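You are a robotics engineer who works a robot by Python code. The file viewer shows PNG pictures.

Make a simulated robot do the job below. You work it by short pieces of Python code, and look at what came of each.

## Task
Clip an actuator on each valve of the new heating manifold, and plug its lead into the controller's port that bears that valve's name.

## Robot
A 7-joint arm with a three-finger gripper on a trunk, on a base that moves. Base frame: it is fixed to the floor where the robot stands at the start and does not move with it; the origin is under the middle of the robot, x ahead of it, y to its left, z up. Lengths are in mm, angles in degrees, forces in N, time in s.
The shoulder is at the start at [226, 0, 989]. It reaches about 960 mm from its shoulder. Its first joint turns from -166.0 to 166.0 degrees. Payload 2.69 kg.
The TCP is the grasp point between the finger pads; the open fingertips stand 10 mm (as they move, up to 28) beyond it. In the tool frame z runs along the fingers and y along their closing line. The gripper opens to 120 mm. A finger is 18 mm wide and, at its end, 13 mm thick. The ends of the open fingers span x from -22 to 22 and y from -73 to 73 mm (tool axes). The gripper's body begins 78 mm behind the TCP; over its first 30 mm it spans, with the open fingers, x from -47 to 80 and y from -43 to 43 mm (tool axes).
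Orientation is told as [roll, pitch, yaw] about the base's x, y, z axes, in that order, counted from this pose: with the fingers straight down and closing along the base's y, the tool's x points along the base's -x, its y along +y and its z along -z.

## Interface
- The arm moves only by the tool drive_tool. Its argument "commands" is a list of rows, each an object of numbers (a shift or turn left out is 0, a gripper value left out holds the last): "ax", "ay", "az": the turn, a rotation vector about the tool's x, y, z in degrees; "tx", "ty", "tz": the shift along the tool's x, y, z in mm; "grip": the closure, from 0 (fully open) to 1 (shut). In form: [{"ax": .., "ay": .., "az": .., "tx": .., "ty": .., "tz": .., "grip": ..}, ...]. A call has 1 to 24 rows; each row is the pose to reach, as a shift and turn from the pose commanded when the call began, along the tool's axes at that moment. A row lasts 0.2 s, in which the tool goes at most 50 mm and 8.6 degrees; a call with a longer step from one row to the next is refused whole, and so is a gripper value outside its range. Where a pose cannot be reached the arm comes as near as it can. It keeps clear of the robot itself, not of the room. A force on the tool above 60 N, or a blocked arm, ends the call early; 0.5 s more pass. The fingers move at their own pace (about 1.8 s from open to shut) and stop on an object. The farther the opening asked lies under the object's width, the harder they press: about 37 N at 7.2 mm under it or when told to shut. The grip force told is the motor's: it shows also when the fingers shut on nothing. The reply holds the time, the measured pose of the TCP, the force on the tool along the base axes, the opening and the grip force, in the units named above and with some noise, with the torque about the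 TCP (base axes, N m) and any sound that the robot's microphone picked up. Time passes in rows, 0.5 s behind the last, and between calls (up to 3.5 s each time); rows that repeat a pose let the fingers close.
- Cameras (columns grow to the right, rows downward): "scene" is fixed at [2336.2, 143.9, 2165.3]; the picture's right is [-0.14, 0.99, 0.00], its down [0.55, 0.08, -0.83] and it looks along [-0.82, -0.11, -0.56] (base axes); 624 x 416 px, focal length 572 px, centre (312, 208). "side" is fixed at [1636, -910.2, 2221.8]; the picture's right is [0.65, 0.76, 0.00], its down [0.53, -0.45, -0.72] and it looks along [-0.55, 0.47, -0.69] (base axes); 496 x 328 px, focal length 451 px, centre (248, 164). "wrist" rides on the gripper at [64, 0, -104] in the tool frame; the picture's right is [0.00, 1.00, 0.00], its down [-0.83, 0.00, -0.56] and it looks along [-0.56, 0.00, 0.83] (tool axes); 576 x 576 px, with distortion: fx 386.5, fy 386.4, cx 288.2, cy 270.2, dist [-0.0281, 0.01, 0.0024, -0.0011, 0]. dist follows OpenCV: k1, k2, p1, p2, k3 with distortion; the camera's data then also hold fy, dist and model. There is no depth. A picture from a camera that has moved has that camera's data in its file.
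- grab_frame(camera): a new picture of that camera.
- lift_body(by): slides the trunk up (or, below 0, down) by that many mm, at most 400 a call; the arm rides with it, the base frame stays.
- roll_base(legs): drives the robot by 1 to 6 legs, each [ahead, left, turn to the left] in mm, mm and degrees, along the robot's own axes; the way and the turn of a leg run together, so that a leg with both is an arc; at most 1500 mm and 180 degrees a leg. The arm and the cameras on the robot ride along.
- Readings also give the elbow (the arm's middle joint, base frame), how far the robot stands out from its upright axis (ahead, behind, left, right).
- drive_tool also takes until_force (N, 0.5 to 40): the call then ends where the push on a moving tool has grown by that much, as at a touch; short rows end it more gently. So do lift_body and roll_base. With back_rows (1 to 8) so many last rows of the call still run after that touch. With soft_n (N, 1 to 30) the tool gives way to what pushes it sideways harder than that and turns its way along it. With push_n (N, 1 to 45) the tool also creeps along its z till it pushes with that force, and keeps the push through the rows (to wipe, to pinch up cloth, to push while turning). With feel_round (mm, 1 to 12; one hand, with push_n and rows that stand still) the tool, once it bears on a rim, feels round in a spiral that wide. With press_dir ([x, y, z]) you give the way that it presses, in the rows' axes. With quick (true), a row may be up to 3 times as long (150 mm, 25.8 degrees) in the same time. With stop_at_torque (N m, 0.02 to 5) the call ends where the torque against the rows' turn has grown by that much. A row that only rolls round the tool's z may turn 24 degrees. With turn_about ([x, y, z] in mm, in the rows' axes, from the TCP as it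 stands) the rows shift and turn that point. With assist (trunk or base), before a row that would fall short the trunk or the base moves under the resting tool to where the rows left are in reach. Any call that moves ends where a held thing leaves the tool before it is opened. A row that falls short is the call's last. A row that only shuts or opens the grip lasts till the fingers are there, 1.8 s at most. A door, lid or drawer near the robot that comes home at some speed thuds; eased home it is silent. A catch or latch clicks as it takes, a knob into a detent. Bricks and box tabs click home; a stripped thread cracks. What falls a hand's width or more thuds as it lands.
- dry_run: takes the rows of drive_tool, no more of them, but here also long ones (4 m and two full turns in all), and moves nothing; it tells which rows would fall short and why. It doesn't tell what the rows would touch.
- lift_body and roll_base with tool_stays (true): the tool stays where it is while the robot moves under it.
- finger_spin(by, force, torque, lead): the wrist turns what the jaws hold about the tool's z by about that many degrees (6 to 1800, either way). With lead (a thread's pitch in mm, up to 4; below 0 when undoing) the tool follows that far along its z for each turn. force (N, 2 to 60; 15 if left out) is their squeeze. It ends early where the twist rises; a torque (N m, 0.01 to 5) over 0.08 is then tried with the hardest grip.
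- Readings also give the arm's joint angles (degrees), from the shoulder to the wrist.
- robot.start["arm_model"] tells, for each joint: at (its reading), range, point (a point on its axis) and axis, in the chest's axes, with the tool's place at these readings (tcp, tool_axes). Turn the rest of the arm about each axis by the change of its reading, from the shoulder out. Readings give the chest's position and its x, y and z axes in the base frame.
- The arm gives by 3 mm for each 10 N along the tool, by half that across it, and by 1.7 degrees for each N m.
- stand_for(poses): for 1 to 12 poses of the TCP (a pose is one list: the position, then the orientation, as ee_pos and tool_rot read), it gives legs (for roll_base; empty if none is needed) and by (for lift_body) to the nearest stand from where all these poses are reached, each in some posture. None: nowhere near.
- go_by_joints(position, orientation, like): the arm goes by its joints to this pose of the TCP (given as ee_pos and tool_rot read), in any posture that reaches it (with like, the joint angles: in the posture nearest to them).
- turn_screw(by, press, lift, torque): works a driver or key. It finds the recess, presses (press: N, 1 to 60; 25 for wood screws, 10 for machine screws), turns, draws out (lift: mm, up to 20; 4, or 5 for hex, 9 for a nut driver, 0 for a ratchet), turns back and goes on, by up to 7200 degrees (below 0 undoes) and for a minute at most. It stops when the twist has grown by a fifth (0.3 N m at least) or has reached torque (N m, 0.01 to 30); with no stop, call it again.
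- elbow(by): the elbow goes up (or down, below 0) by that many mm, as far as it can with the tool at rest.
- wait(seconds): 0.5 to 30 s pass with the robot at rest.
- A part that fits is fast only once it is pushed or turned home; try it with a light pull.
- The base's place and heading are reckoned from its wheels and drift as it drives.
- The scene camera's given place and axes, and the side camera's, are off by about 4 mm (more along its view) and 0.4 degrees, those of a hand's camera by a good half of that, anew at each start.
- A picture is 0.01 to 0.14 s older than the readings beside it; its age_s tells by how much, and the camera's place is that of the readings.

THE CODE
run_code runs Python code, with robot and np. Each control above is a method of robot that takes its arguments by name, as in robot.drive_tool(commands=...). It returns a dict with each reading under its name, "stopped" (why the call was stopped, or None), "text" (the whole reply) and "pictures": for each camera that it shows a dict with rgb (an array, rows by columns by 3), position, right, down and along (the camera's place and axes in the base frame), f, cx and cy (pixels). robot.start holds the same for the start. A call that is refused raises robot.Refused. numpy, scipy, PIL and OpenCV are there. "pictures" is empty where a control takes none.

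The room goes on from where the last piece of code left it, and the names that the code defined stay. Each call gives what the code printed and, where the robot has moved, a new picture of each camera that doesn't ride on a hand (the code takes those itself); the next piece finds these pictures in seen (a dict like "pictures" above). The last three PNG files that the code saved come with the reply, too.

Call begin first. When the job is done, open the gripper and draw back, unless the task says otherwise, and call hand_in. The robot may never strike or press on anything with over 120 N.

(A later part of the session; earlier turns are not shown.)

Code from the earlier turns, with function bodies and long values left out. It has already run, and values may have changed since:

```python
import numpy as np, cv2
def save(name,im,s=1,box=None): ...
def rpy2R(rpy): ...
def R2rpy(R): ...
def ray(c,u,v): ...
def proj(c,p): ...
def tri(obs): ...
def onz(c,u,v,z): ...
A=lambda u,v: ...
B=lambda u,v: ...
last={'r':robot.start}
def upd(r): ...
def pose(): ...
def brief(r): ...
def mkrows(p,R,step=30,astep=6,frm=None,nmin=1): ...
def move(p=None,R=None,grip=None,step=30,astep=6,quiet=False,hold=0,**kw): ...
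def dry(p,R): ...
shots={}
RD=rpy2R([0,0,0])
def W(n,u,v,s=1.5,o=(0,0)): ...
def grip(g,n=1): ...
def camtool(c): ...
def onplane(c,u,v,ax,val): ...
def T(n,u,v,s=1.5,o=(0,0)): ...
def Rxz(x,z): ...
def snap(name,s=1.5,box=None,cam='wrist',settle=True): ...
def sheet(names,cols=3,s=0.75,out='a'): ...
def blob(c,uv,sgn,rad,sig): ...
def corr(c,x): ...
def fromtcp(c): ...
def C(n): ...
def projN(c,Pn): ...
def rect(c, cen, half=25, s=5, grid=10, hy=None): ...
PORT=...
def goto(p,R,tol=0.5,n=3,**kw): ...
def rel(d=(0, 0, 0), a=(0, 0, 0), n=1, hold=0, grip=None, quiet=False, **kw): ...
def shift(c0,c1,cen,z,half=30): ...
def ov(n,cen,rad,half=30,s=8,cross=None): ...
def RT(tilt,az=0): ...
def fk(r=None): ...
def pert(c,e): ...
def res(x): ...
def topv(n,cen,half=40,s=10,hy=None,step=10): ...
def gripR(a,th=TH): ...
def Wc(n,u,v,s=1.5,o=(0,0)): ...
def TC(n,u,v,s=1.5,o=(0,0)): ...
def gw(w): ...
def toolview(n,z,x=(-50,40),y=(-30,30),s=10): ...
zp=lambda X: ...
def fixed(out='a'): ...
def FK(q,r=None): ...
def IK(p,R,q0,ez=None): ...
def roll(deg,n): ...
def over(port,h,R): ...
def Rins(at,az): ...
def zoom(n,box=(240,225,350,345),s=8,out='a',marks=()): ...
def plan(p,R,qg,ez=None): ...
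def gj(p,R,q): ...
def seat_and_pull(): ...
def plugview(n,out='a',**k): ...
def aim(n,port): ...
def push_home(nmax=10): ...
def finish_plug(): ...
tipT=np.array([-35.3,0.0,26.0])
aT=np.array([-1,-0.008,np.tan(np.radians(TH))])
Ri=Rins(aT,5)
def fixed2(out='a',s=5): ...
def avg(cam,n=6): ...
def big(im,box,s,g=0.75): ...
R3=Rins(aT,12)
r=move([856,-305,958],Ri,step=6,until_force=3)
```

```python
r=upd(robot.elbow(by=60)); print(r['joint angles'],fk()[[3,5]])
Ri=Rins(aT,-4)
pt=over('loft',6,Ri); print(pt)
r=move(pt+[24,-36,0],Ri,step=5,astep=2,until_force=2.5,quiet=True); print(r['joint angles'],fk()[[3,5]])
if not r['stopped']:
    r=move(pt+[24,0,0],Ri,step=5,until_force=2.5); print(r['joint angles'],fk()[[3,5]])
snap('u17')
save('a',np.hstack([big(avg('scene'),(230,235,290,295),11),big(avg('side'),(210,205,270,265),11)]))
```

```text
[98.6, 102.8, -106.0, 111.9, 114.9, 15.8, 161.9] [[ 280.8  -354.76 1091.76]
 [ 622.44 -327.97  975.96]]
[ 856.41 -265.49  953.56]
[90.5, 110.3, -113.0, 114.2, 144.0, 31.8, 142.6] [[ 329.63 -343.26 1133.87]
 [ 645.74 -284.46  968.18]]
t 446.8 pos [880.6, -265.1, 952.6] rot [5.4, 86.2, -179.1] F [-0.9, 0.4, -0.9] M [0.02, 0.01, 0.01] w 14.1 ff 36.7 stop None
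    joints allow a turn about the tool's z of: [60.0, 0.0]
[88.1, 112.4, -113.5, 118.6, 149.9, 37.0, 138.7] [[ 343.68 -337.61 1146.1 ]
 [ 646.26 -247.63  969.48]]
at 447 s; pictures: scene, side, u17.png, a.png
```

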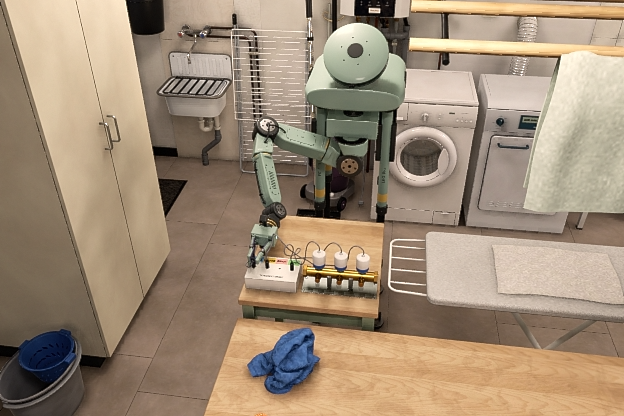

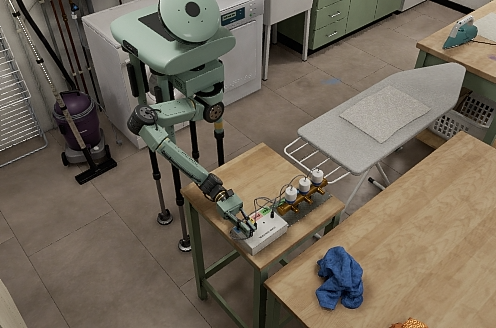

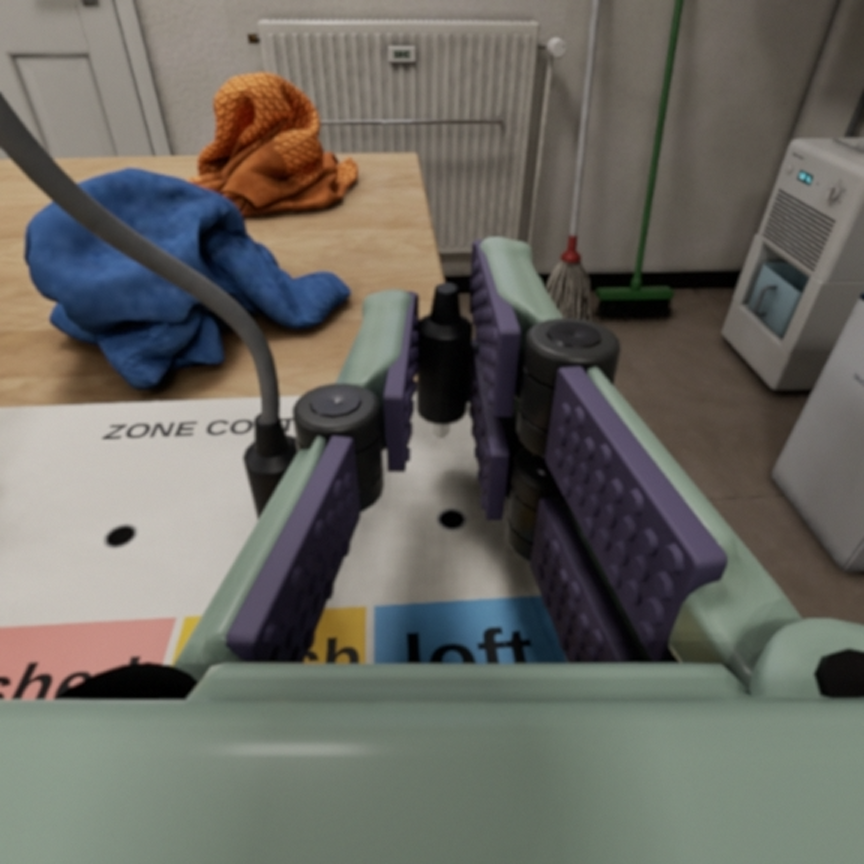

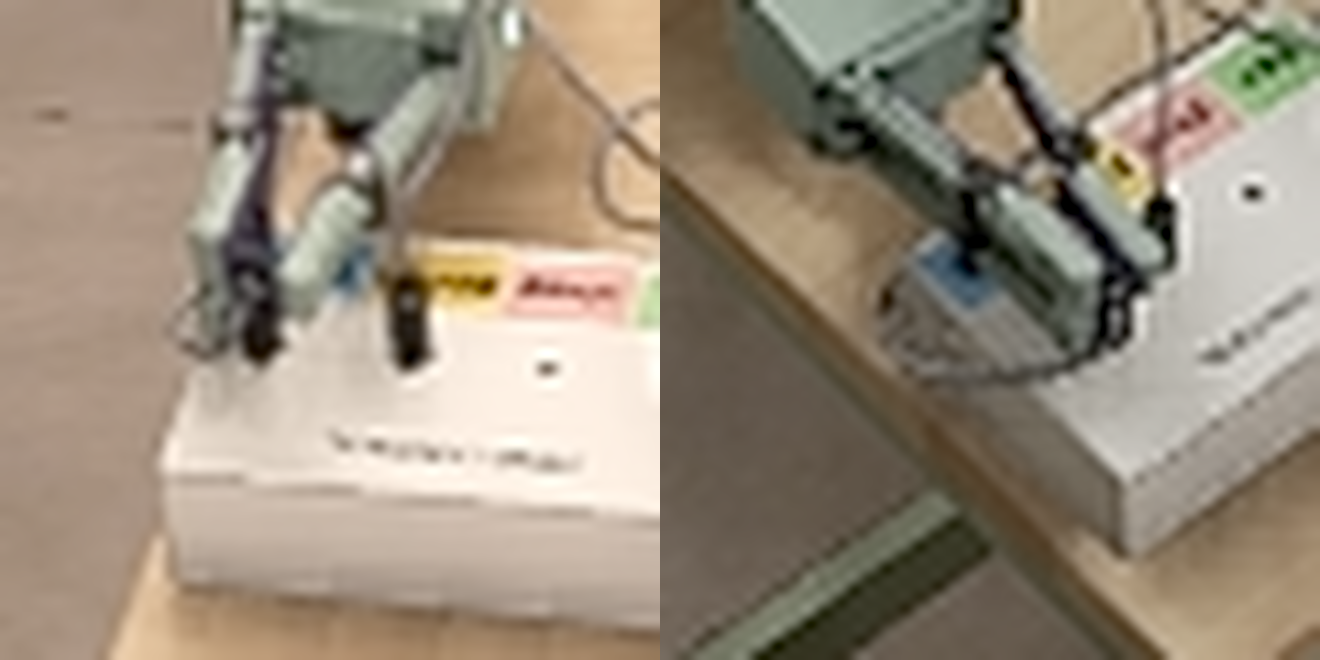

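```python
r=move(over('loft',6,Ri),Ri,step=4,hold=2,until_force=2.5); print(r['joint angles'],fk()[[3,5]])
c=snap('u18'); d=aim('u18','loft')
save('b',np.hstack([big(avg('scene'),(230,235,290,295),11),big(avg('side'),(210,205,270,265),11)]))
```

```text
t 449.5 pos [855.8, -266.5, 955.6] rot [6.6, 85.8, -177.3] F [0.3, -0.3, -0.2] M [0.03, -0.01, 0.03] w 14.1 ff 37.1 stop None
    mean force: [-0.04, -0.09, -0.25] | joints allow a turn about the tool's z of: [60.0, 0.0]
[93.1, 111.5, -111.3, 122.3, 149.6, 35.3, 136.4] [[ 314.29 -340.18 1142.74]
 [ 620.83 -248.6   973.95]]
marks [array([293.87, 292.09]), array([291.4 , 304.22]), array([293.5 , 305.42])] blob (array([294.88, 304.2 ]), np.float32(51.592247)) h 7.850384946489953 port seen - tip [ 0.74 -0.67  0.  ]
at 450 s; pictures: scene, side, u18.png, a.png, b.png
```

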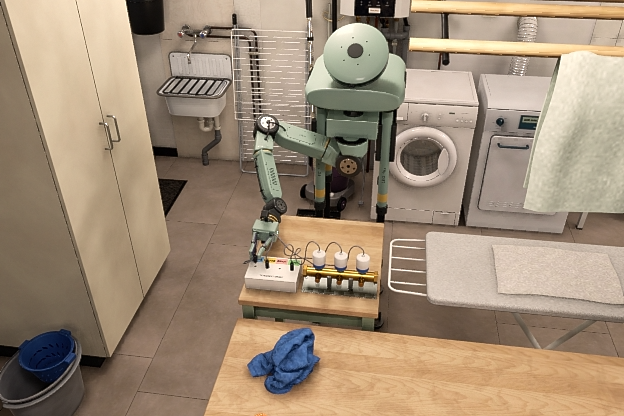

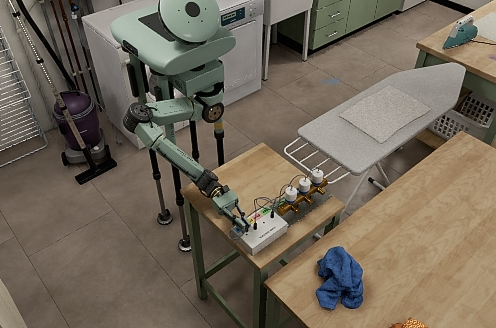

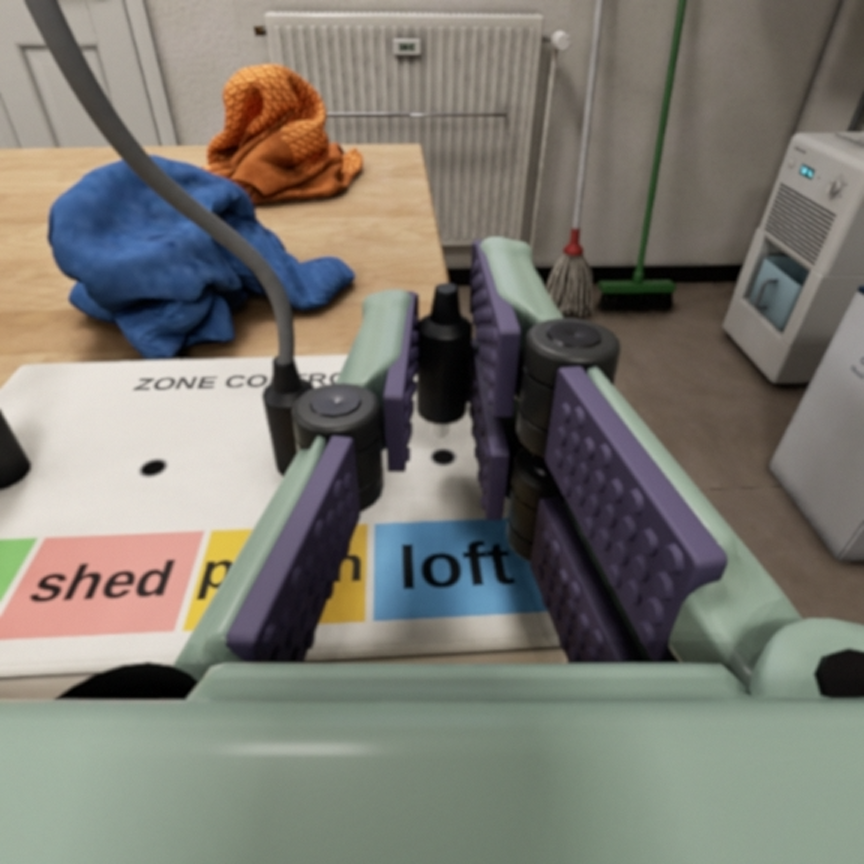

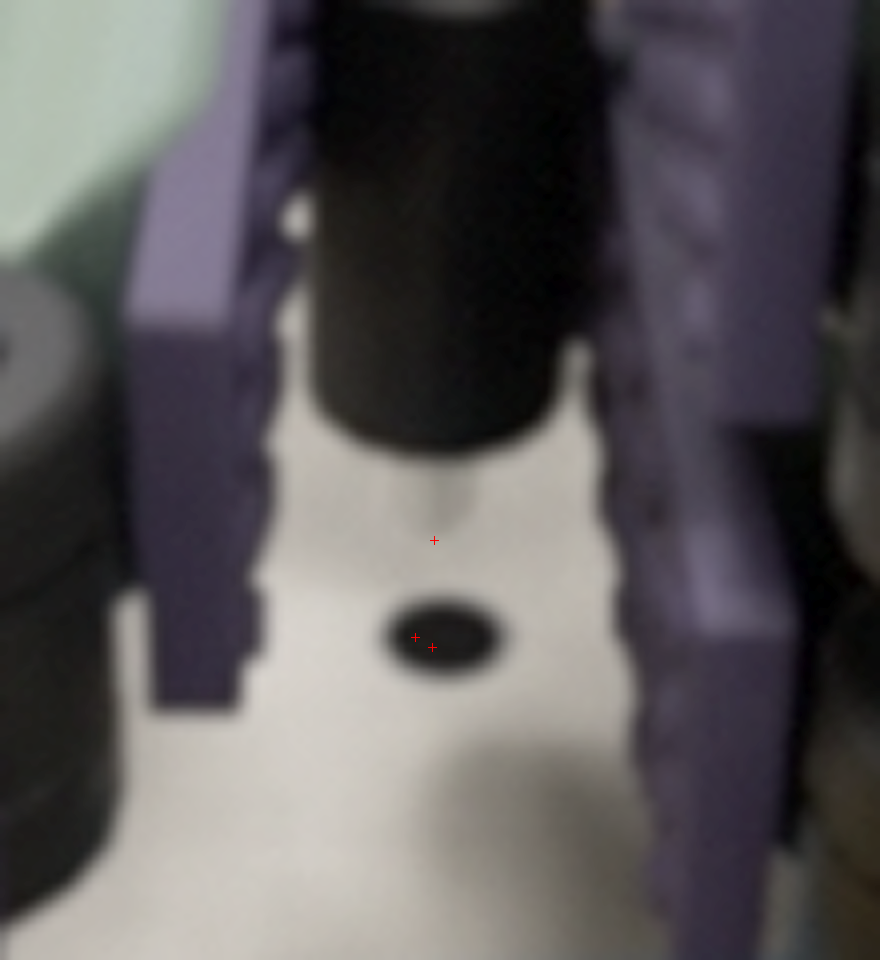

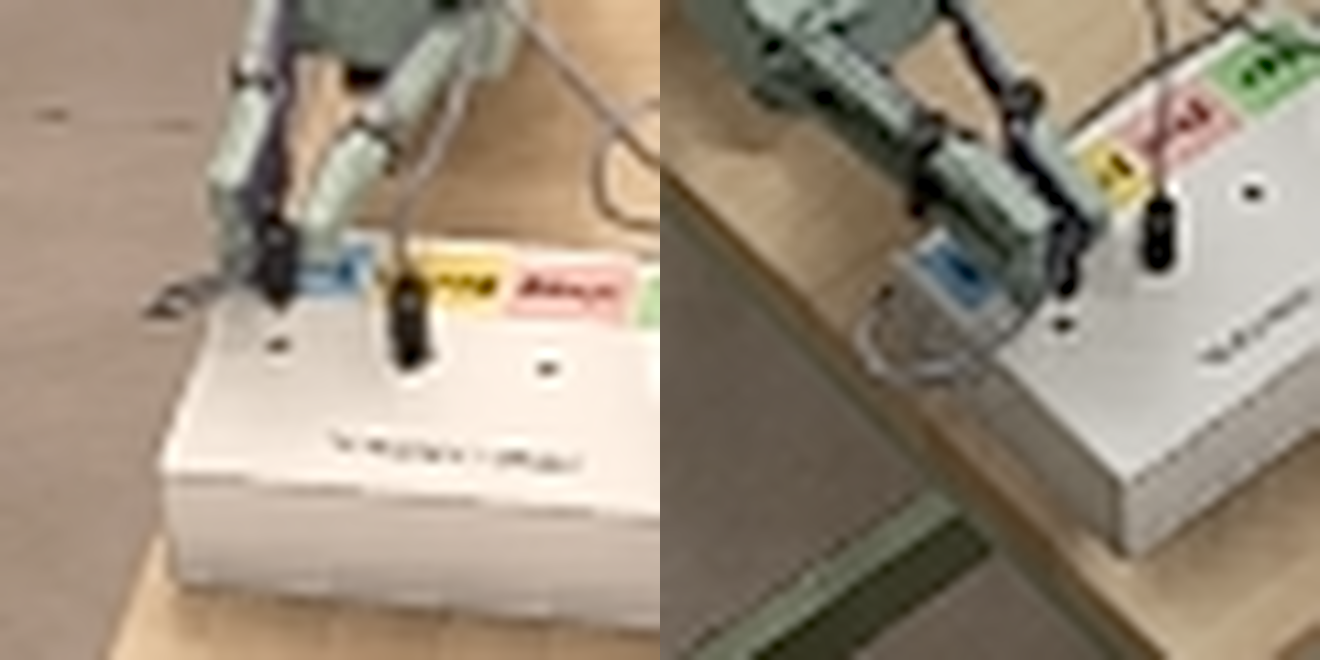

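```python
rel((0.7,-0.6,-3.5),n=4,hold=2)
c=snap('u19',0); d=aim('u19','loft'); im1=zoom('u19',out=None,s=6)
r=rel((0,0,-12),n=18,until_force=3)
c=snap('u20',0); im2=zoom('u20',out=None,s=6); save('a',np.hstack([im1,im2]))
print((c['tcp']+c['R']@tipT)-PORT['loft']); brief(last['r'])
save('b',np.hstack([big(avg('scene'),(230,235,290,295),11),big(avg('side'),(210,205,270,265),11)]))
```

```text
t 451.3 pos [856.2, -266.3, 951.9] rot [6.3, 85.7, -177.6] F [0.1, -0.5, -0.1] M [0.02, -0.04, -0.01] w 14.1 ff 36.7 stop None
    mean force: [0.59, -0.1, -0.04] | joints allow a turn about the tool's z of: [60.0, -10.0]
marks [array([293.87, 292.09]), array([291.63, 299.04]), array([293.67, 299.56])] blob (array([294.09, 299.72]), np.float32(42.495213)) h 4.330857266823273 port seen - tip [-0.11 -0.17  0.  ]
t 454.9 pos [857.5, -265.8, 945.6] rot [6.3, 85.5, -177.6] F [-0.4, 1.1, -0.2] M [0.02, 0.01, 0.01] w 14.1 ff 36.4 stop stopped in row 13: the force on the tool changed by as much as was asked; the commanded pose now lies on the row's line, as far along as the tool got
    joints allow a turn about the tool's z of: [60.0, -10.0] | stopped in row 13: the force on the tool changed by as much as was asked; the commanded pose now lies on the row's line, as far along as the tool got
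[ 0.78 -0.16 -2.25]
t 455.4 pos [857.5, -265.7, 945.5] rot [6.3, 85.5, -177.6] F [0.2, -0.7, -0.8] M [0.02, 0.02, 0.03] w 14.1 ff 37.2 stop None
    mean force: [0.08, -0.14, -0.26]
at 455 s; pictures: scene, side, a.png, b.png
```

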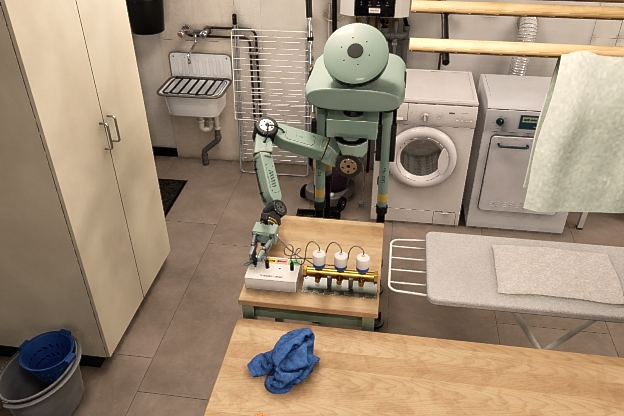

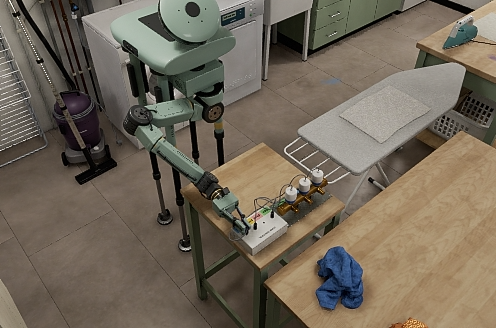

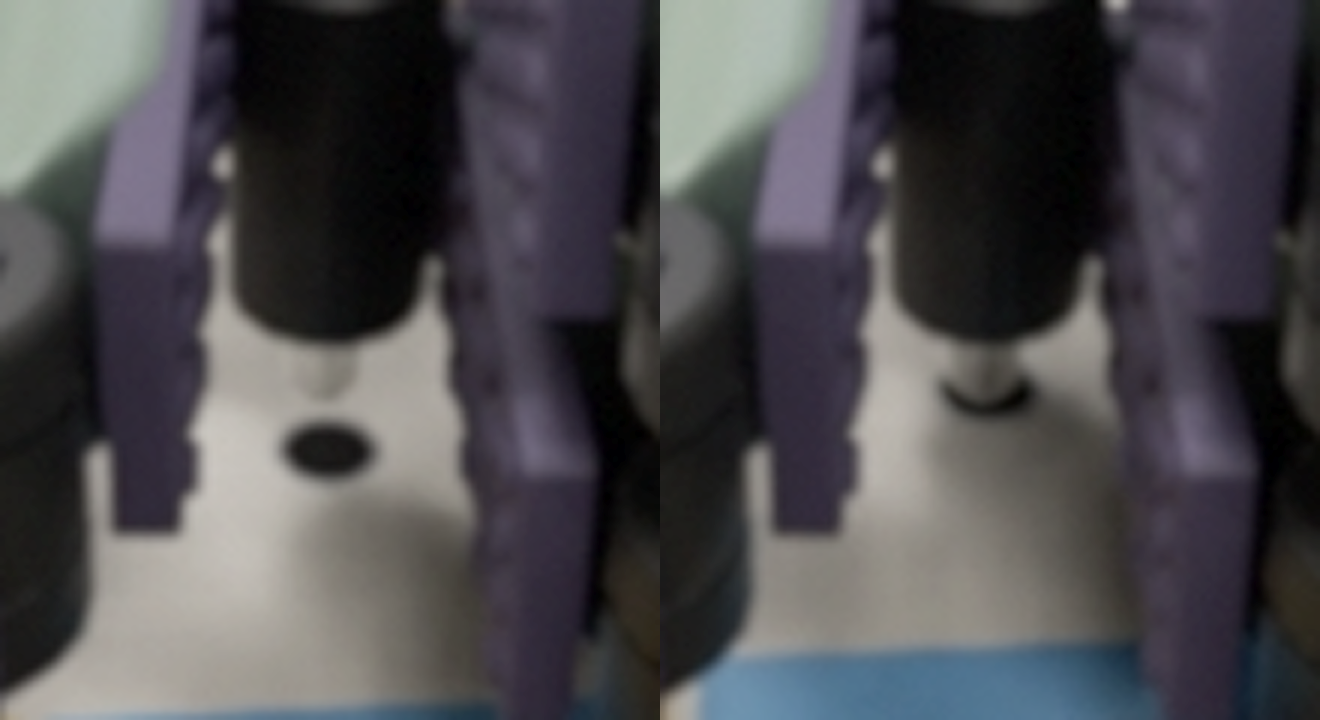

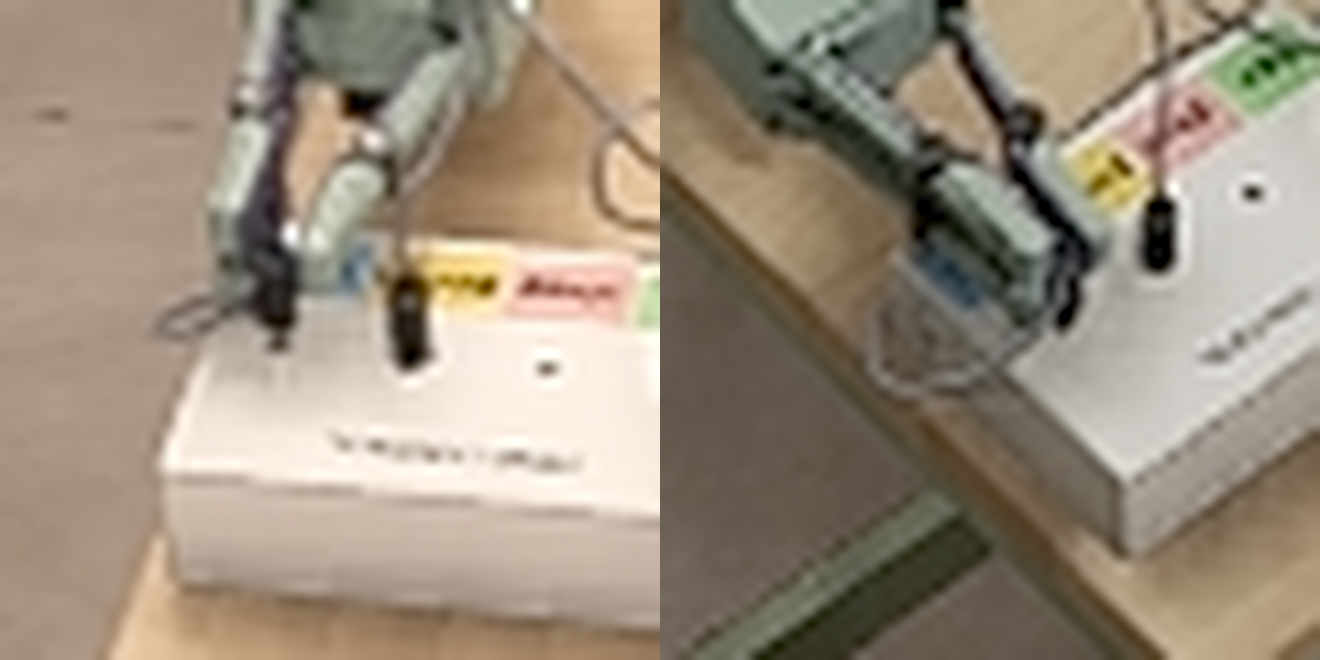

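```python
r=push_home()
c=snap('u21',0); zoom('u21',s=6); print((c['tcp']+c['R']@tipT)-PORT['loft'])
save('b',np.hstack([big(avg('scene'),(230,235,290,295),11),big(avg('side'),(210,205,270,265),11)]))
```

```text
[858.3, -265.6, 944.0] [ 0.5  -2.65  1.17] [-0.09, -0.08, -0.06] None 
[857.1, -265.5, 942.3] [ 0.29 -2.47  4.32] [-0.06, -0.13, -0.09] None 
[857.6, -264.7, 942.7] [ 0.   -1.23  5.61] [-0.08, -0.15, -0.04] None 
[857.5, -266.1, 940.1] [ 0.31 -1.37  7.59] [-0.04, -0.19, -0.02] None 
[857.7, -266.0, 939.8] [ 0.18 -1.73  9.47] [-0.1, -0.23, -0.1] None 
[856.0, -265.7, 939.6] [ 0.69 -2.57 10.89] [-0.06, -0.31, -0.06] None 
[858.7, -265.9, 935.9] [ 0.15 -0.9   8.86] [-0.04, -0.16, 0.0] None SNAP
[  2.58  -0.51 -11.47]
at 465 s; pictures: scene, side, a.png, b.png
```

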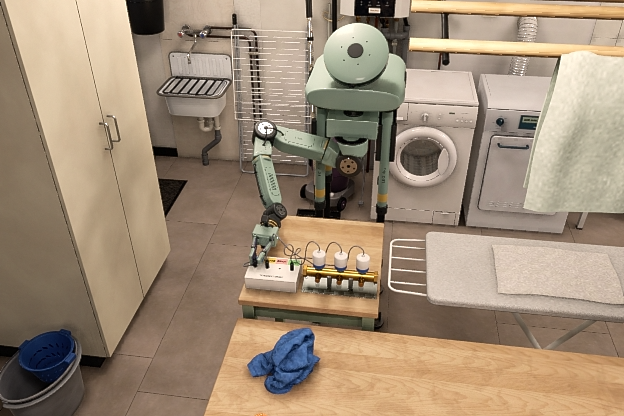

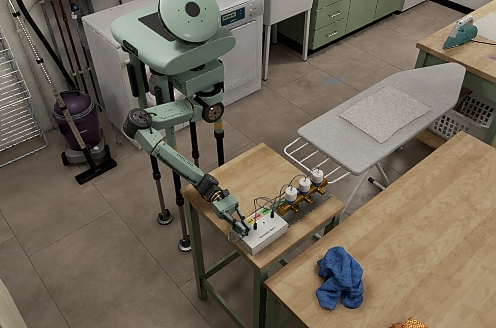

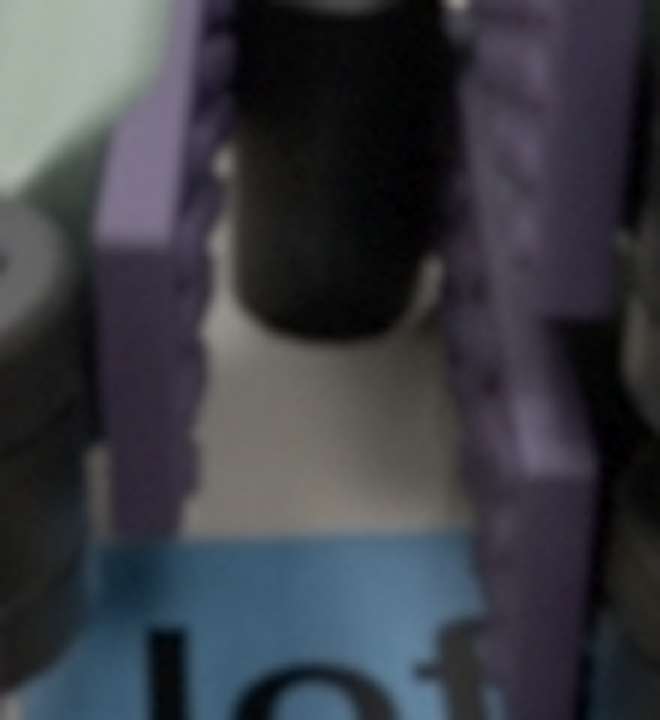

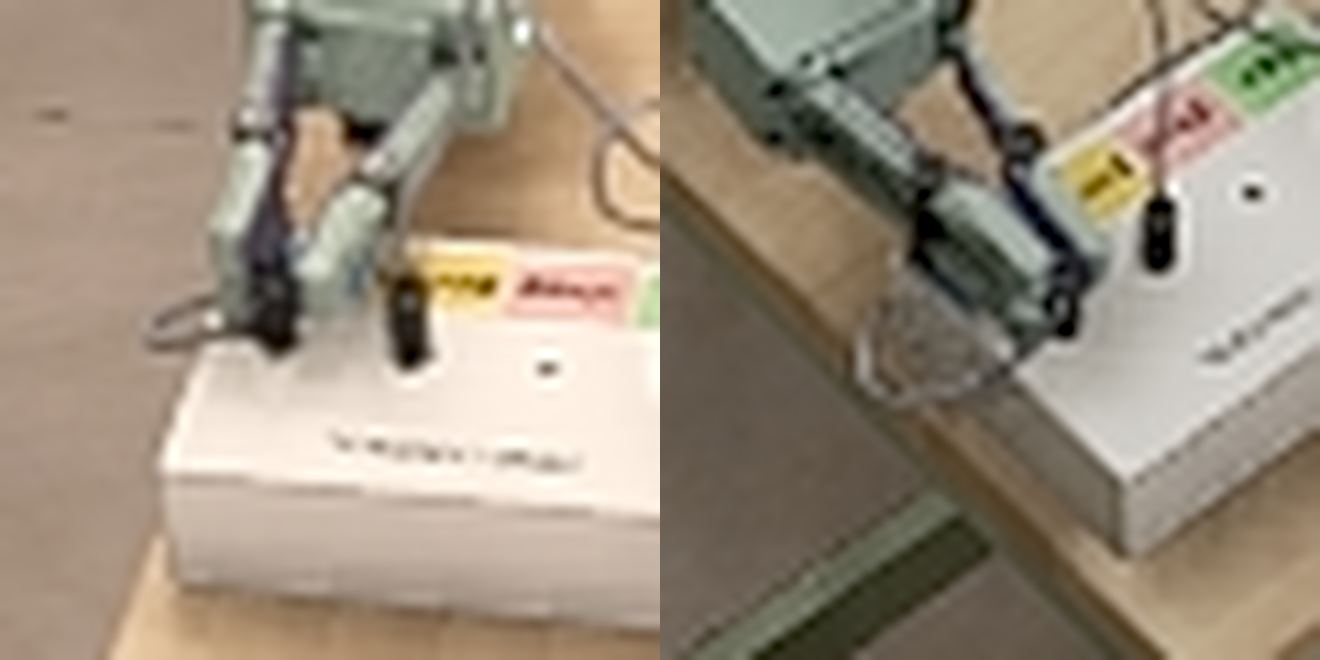

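```python
finish_plug()
grip(gw(22),3)
R=pose()[1]
rel((0,0,3),n=2,quiet=True)
r=rel(-R[:,2]*50,n=10,until_force=3); print(r['joint angles'])
snap('u22'); fixed2()
```

```text
t 466.3 pos [858.6, -265.9, 935.5] rot [12.3, 86.5, -171.6] F [0.3, 0.2, 12.8] M [-0.05, -0.27, -0.02] w 14.1 ff 37.2 stop None
    mean force: [-0.5, -0.26, 11.99] | joints allow a turn about the tool's z of: [70.0, -20.0]
t 468.0 pos [859.0, -266.0, 935.7] rot [9.6, 85.9, -174.4] F [0.8, -0.9, 2.1] M [-0.06, -0.08, -0.01] w 14.1 ff 36.3 stop None
    mean force: [0.2, -1.36, 2.69] | joints allow a turn about the tool's z of: [70.0, -10.0]
[859.0, -266.0, 935.8] [0.41, -0.97, 0.87] None False
[859.0, -266.0, 935.8] [0.38, -0.92, -0.18] None False
[859.1, -266.1, 935.9] [-0.15, -0.06, -2.72] None False
[859.2, -266.0, 936.0] [-0.23, -1.68, -6.15] None False
t 473.3 pos [859.1, -266.0, 936.0] rot [7.2, 85.6, -176.9] F [1.7, 0.1, -5.6] M [0.0, 0.05, -0.03] w 14.1 ff 37.4 stop None
    mean force: [1.52, -0.87, -4.73] | joints allow a turn about the tool's z of: [70.0, -10.0]
t 474.7 pos [859.0, -266.0, 936.2] rot [6.7, 85.6, -177.3] F [0.3, 0.0, 0.6] M [0.01, 0.03, 0.02] w 22.4 ff 0.0 stop None
    mean force: [0.45, 0.58, -0.73] | joints allow a turn about the tool's z of: [70.0, -10.0]
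t 477.8 pos [806.5, -260.8, 944.0] rot [7.0, 85.4, -176.9] F [0.1, -0.5, -1.3] M [0.01, -0.03, -0.03] w 22.4 ff 0.0 stop None
    joints allow a turn about the tool's z of: [70.0, -10.0]
[100.9, 109.2, -111.1, 129.3, 146.0, 35.6, 134.2]
at 478 s; pictures: scene, side, u22.png, a.png
```

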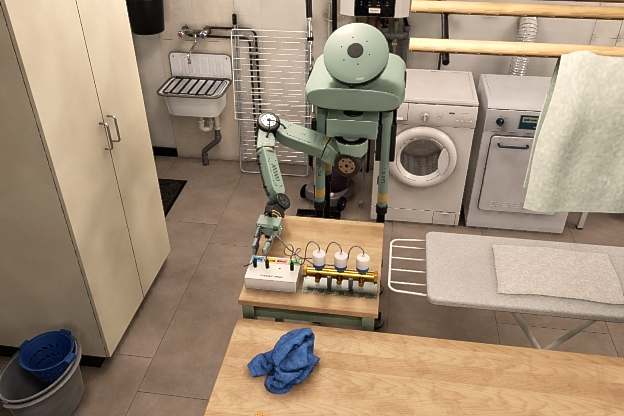

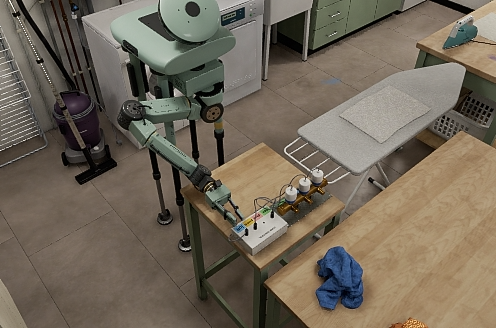

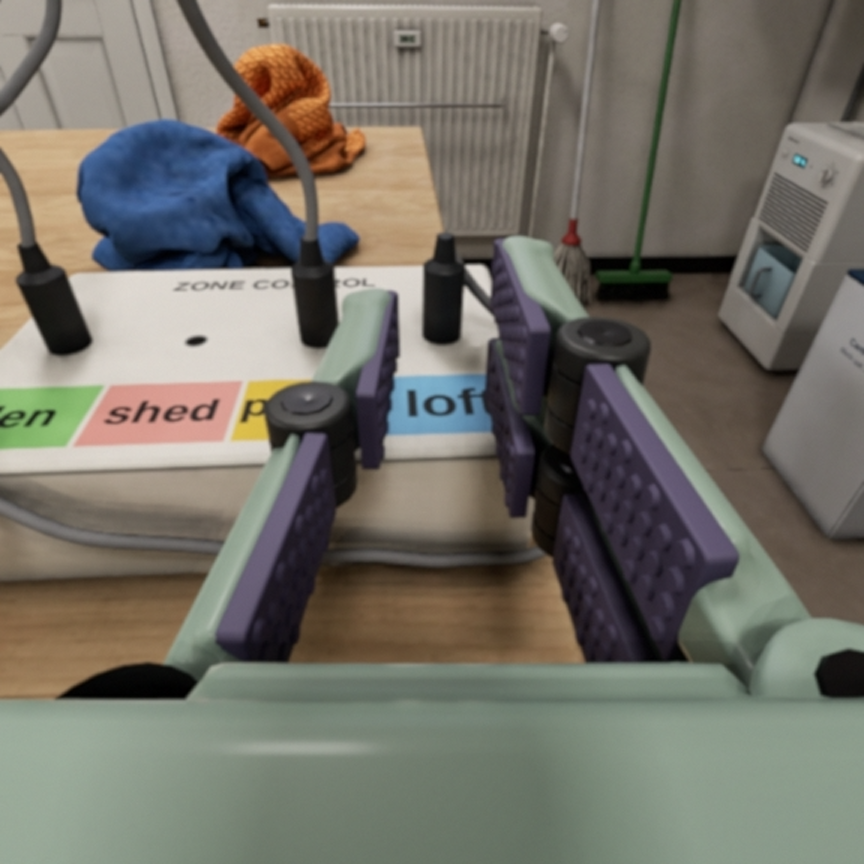

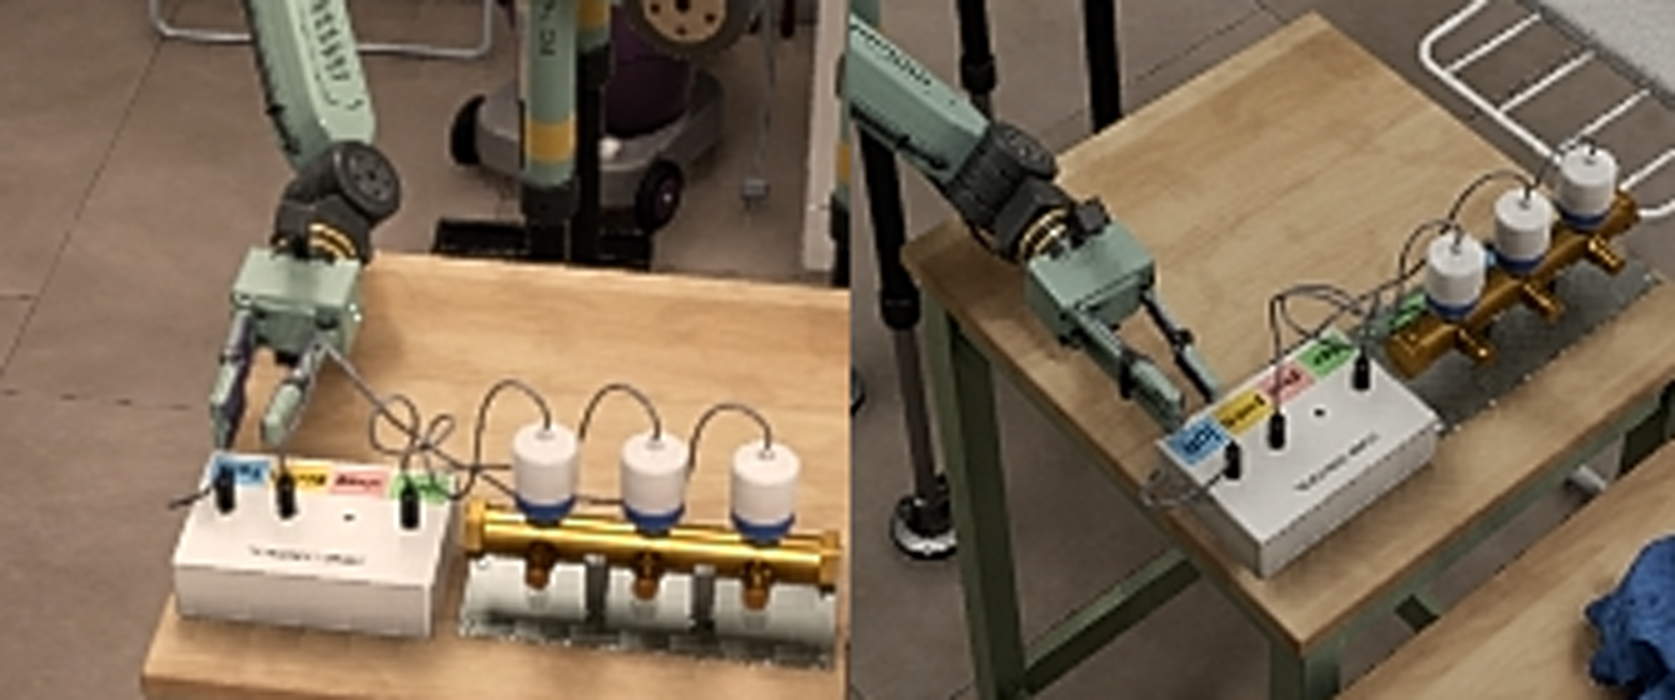

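```python
save('b',big(shots['u22']['rgb'],(260,135,350,245),8))
R5=Rins(aT,5)
r=move([772,-280,965],R5,step=12,astep=3,quiet=True); print(r['joint angles'],fk()[[3,5]])
r=move([768,-298,1082],R5,step=15); print(r['joint angles'],fk()[[3,5]])
qT=plan([660,-240,1080],rpy2R([0,0,-70]),[86,109,-60,99,116,-113,93])
try: gj([660,-240,1080],rpy2R([0,0,-70]),qT)
except robot.Refused as e: print('refused',e)
```

```text
[113.7, 98.3, -101.2, 126.6, 125.9, 12.2, 144.8] [[ 188.73 -341.09 1066.24]
 [ 537.86 -302.72  979.76]]
t 481.6 pos [767.3, -298.4, 1082.3] rot [5.2, 85.9, -169.9] F [0.3, 0.4, 0.0] M [-0.02, 0.0, -0.02] w 22.4 ff 0.0 stop None
    joints allow a turn about the tool's z of: [50.0, -50.0]
[117.6, 106.3, -85.8, 123.6, 134.3, 1.7, 151.3] [[ 172.07 -322.05 1124.54]
 [ 532.9  -319.58 1099.34]]
[  86.9   109.04  -60.72   98.68  115.43 -114.06   92.28] 0.0 [ 349.46 -332.8  1154.76]
   0.0 tcp [ 767. -299. 1083.] elbow [ 172. -322. 1125.] wrist [ 533. -320. 1099.] z [ 0.99  0.09 -0.07]
   0.17 tcp [ 780. -256. 1064.] elbow [ 202. -331. 1130.] wrist [ 563. -314. 1134.] z [ 0.92  0.25 -0.3 ]
   0.33 tcp [ 776. -227. 1046.] elbow [ 232. -337. 1135.] wrist [ 590. -304. 1170.] z [ 0.79  0.32 -0.52]
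   0.5 tcp [ 758. -215. 1036.] elbow [ 262. -340. 1140.] wrist [ 614. -291. 1206.] z [ 0.61  0.32 -0.72]
   0.67 tcp [ 731. -215. 1037.] elbow [ 291. -340. 1145.] wrist [ 633. -275. 1243.] z [ 0.41  0.25 -0.87]
   0.83 tcp [ 697. -225. 1052.] elbow [ 321. -338. 1150.] wrist [ 649. -258. 1280.] z [ 0.21  0.14 -0.97]
   1.0 tcp [ 660. -240. 1080.] elbow [ 349. -333. 1155.] wrist [ 660. -240. 1315.] z [ 0.  0. -1.]
t 484.8 pos [661.5, -239.7, 1079.0] rot [-0.1, 0.1, -69.8] F [0.5, 0.1, -0.4] M [0.01, 0.04, 0.01] w 22.4 ff 0.0 stop None
[87.8, 110.7, -62.2, 98.7, 116.7, -112.3, 91.1] [[ 344.02 -329.28 1164.34]
 [ 660.38 -239.43 1314.98]]
at 485 s; pictures: scene, side, b.png
```

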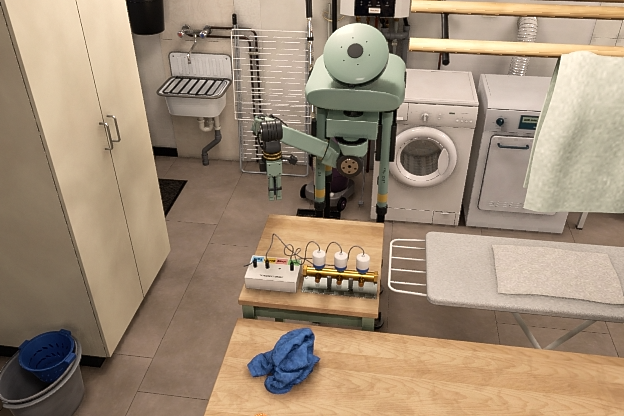

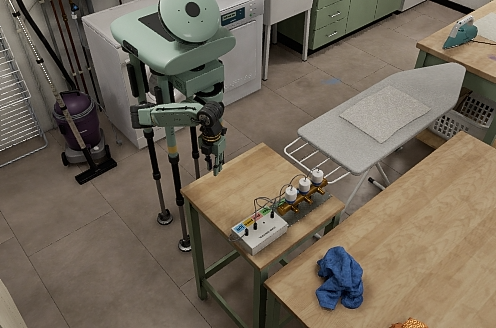

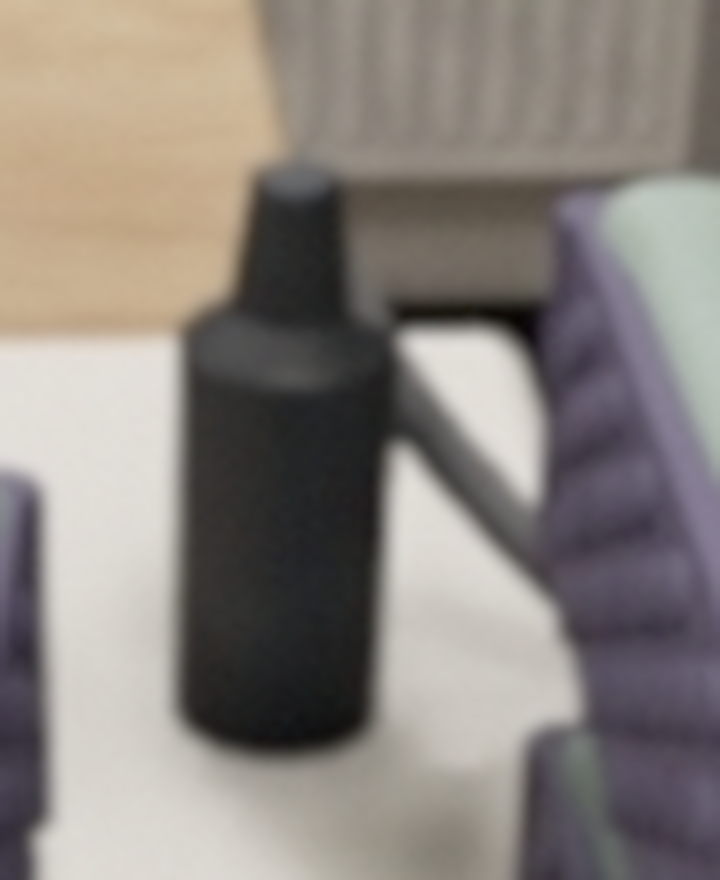

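```python
r=move([690,-150,1060],RD,grip=0.0,quiet=True); print(r['joint angles'],fk()[[3,5]])
Rv=Rxz([-1,0,0],[np.sin(.45),0,-np.cos(.45)])
r=move([690,-70,1030],Rv,quiet=True); print(r['joint angles'],fk()[[3,5]])
snap('f0')
r=move([700,-250,1050],rpy2R([0,0,20]),quiet=True); print(r['joint angles'],fk()[[3,5]])
r=move([790,-370,1030],rpy2R([0,0,70]),quiet=True); print(r['joint angles'],fk()[[3,5]])
r=move([850,-375,985],rpy2R([0,0,80]),step=15); print(r['joint angles'],fk()[[3,5]])
c=snap('f1'); uv=proj(C('f1'),PORT['loft']+[0,0,15]).astype(int); print(uv)
save('a',big(c['rgb'],(uv[0]-70,uv[1]-70,uv[0]+70,uv[1]+60),6))
```

```text
[78.6, 110.6, -63.0, 104.3, 117.8, -108.8, 35.5] [[ 395.47 -318.82 1164.21]
 [ 686.46 -149.87 1296.97]]
[84.3, 106.1, -56.8, 130.2, 103.6, -87.6, 53.0] [[ 362.5  -336.09 1140.73]
 [ 586.47  -70.13 1240.45]]
[82.9, 108.6, -66.8, 94.8, 111.9, -110.0, -0.7] [[ 373.82 -329.16 1150.62]
 [ 698.74 -247.93 1287.27]]
[68.4, 106.3, -75.2, 59.9, 97.5, -110.7, -75.0] [[ 459.59 -306.29 1133.16]
 [ 790.42 -370.74 1264.46]]
t 495.2 pos [850.2, -374.4, 985.6] rot [0.0, 0.2, 79.6] F [0.2, -0.7, -0.5] M [-0.01, 0.03, 0.01] w 120.2 ff 0.0 stop None
    joints allow a turn about the tool's z of: [260.0, -80.0]
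[56.7, 104.1, -80.1, 43.6, 92.7, -106.9, -91.1] [[ 520.71 -271.67 1115.14]
 [ 850.71 -374.69 1221.58]]
[275 357]
at 496 s; pictures: scene, side, f0.png, f1.png, a.png
```

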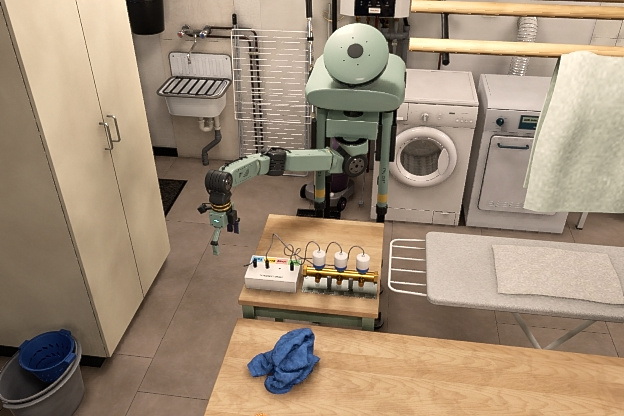

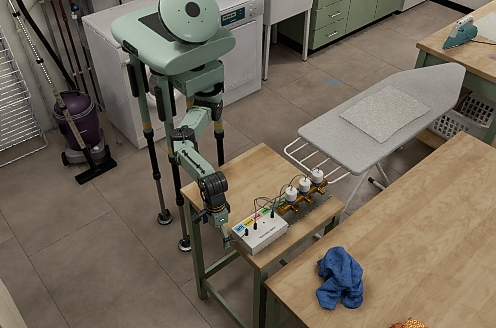

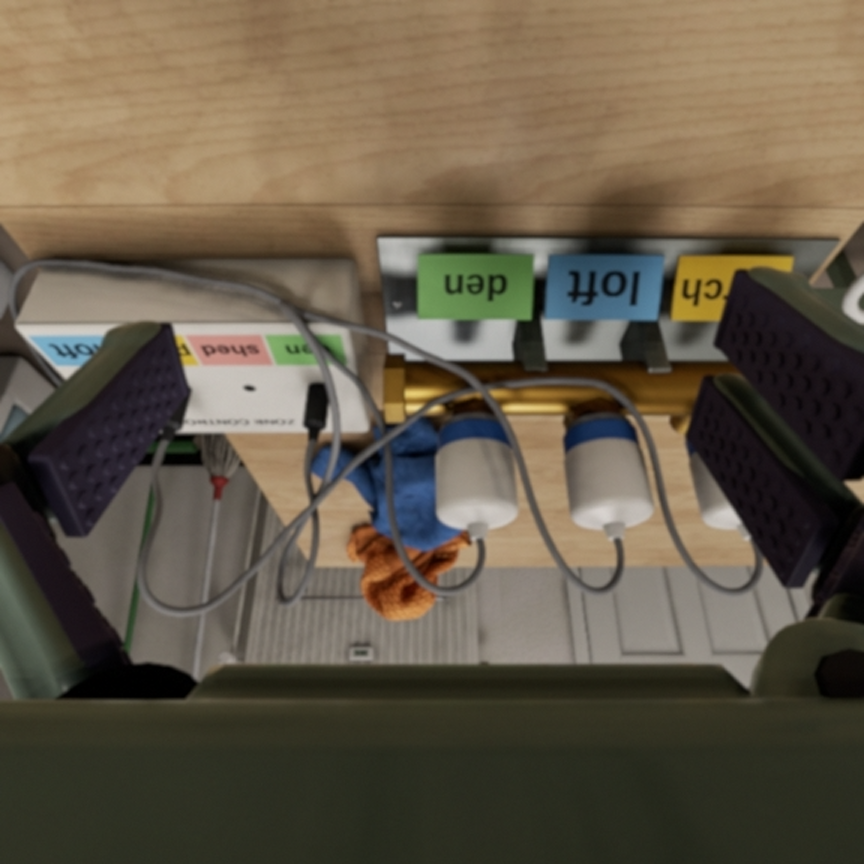

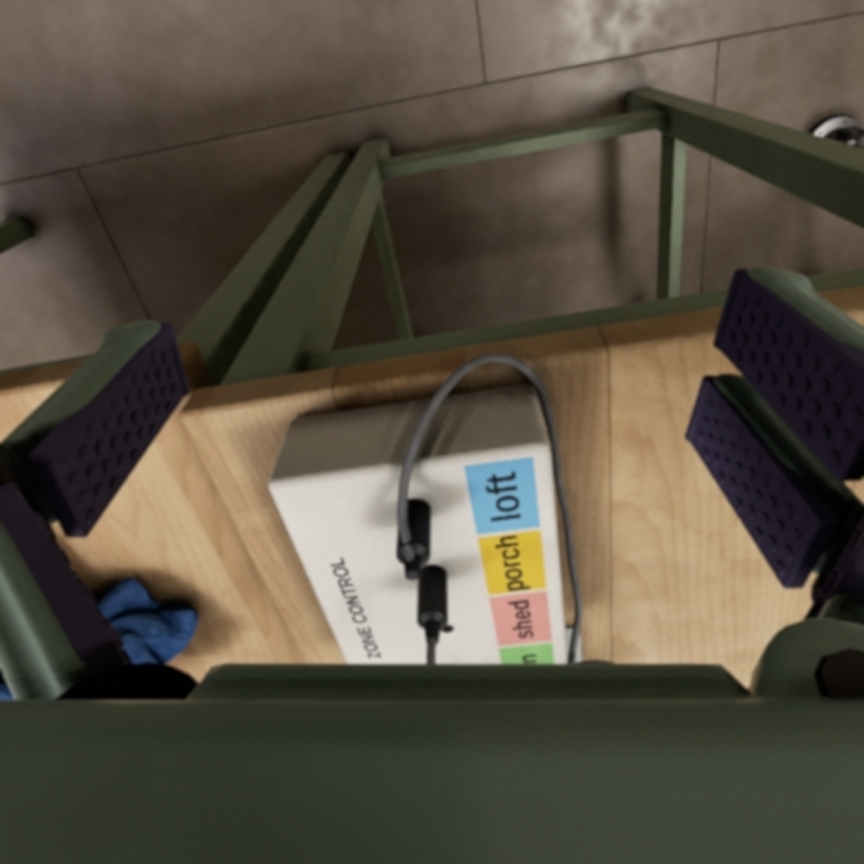

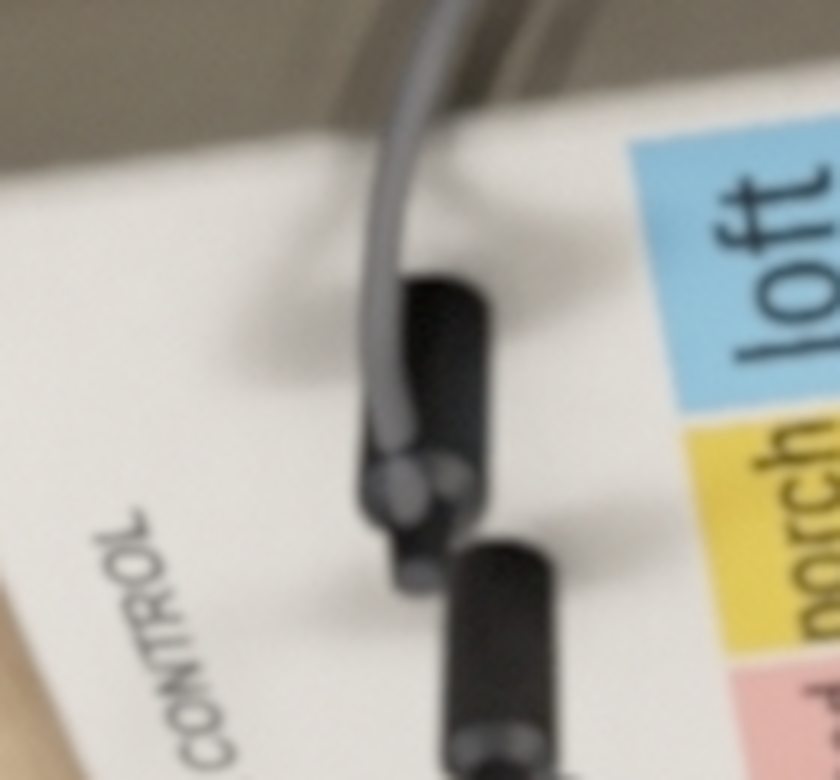

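```python
r=move([820,-375,1050],rpy2R([0,0,70]),step=20,quiet=True)
r=move([690,-300,1070],rpy2R([0,0,20]),quiet=True)
r=move([600,-230,1070],RD); print(r['joint angles'],fk()[[3,5]])
r=upd(robot.wait(seconds=3)); brief(r)
save('a',np.hstack([big(avg('scene'),(235,205,395,320),4.5,0.9),big(avg('side'),(185,145,345,260),4.5,0.9)]))
```

```text
t 500.4 pos [600.4, -230.8, 1069.3] rot [0.4, -0.1, -0.2] F [-0.1, -0.3, -0.4] M [0.05, -0.01, 0.08] w 120.2 ff 0.1 stop None
    joints allow a turn about the tool's z of: [0.0, -190.0]
[98.8, 110.8, -59.1, 109.6, 122.0, -109.1, 22.5] [[ 279.65 -330.39 1167.98]
 [ 599.65 -232.57 1305.38]]
t 503.4 pos [601.1, -231.3, 1069.1] rot [0.6, 0.0, -0.2] F [0.3, -0.4, -1.0] M [0.0, 0.02, 0.01] w 120.2 ff 0.1 stop None
    mean force: [-0.03, -0.13, 0.08]
at 503 s; pictures: scene, side, a.png
```

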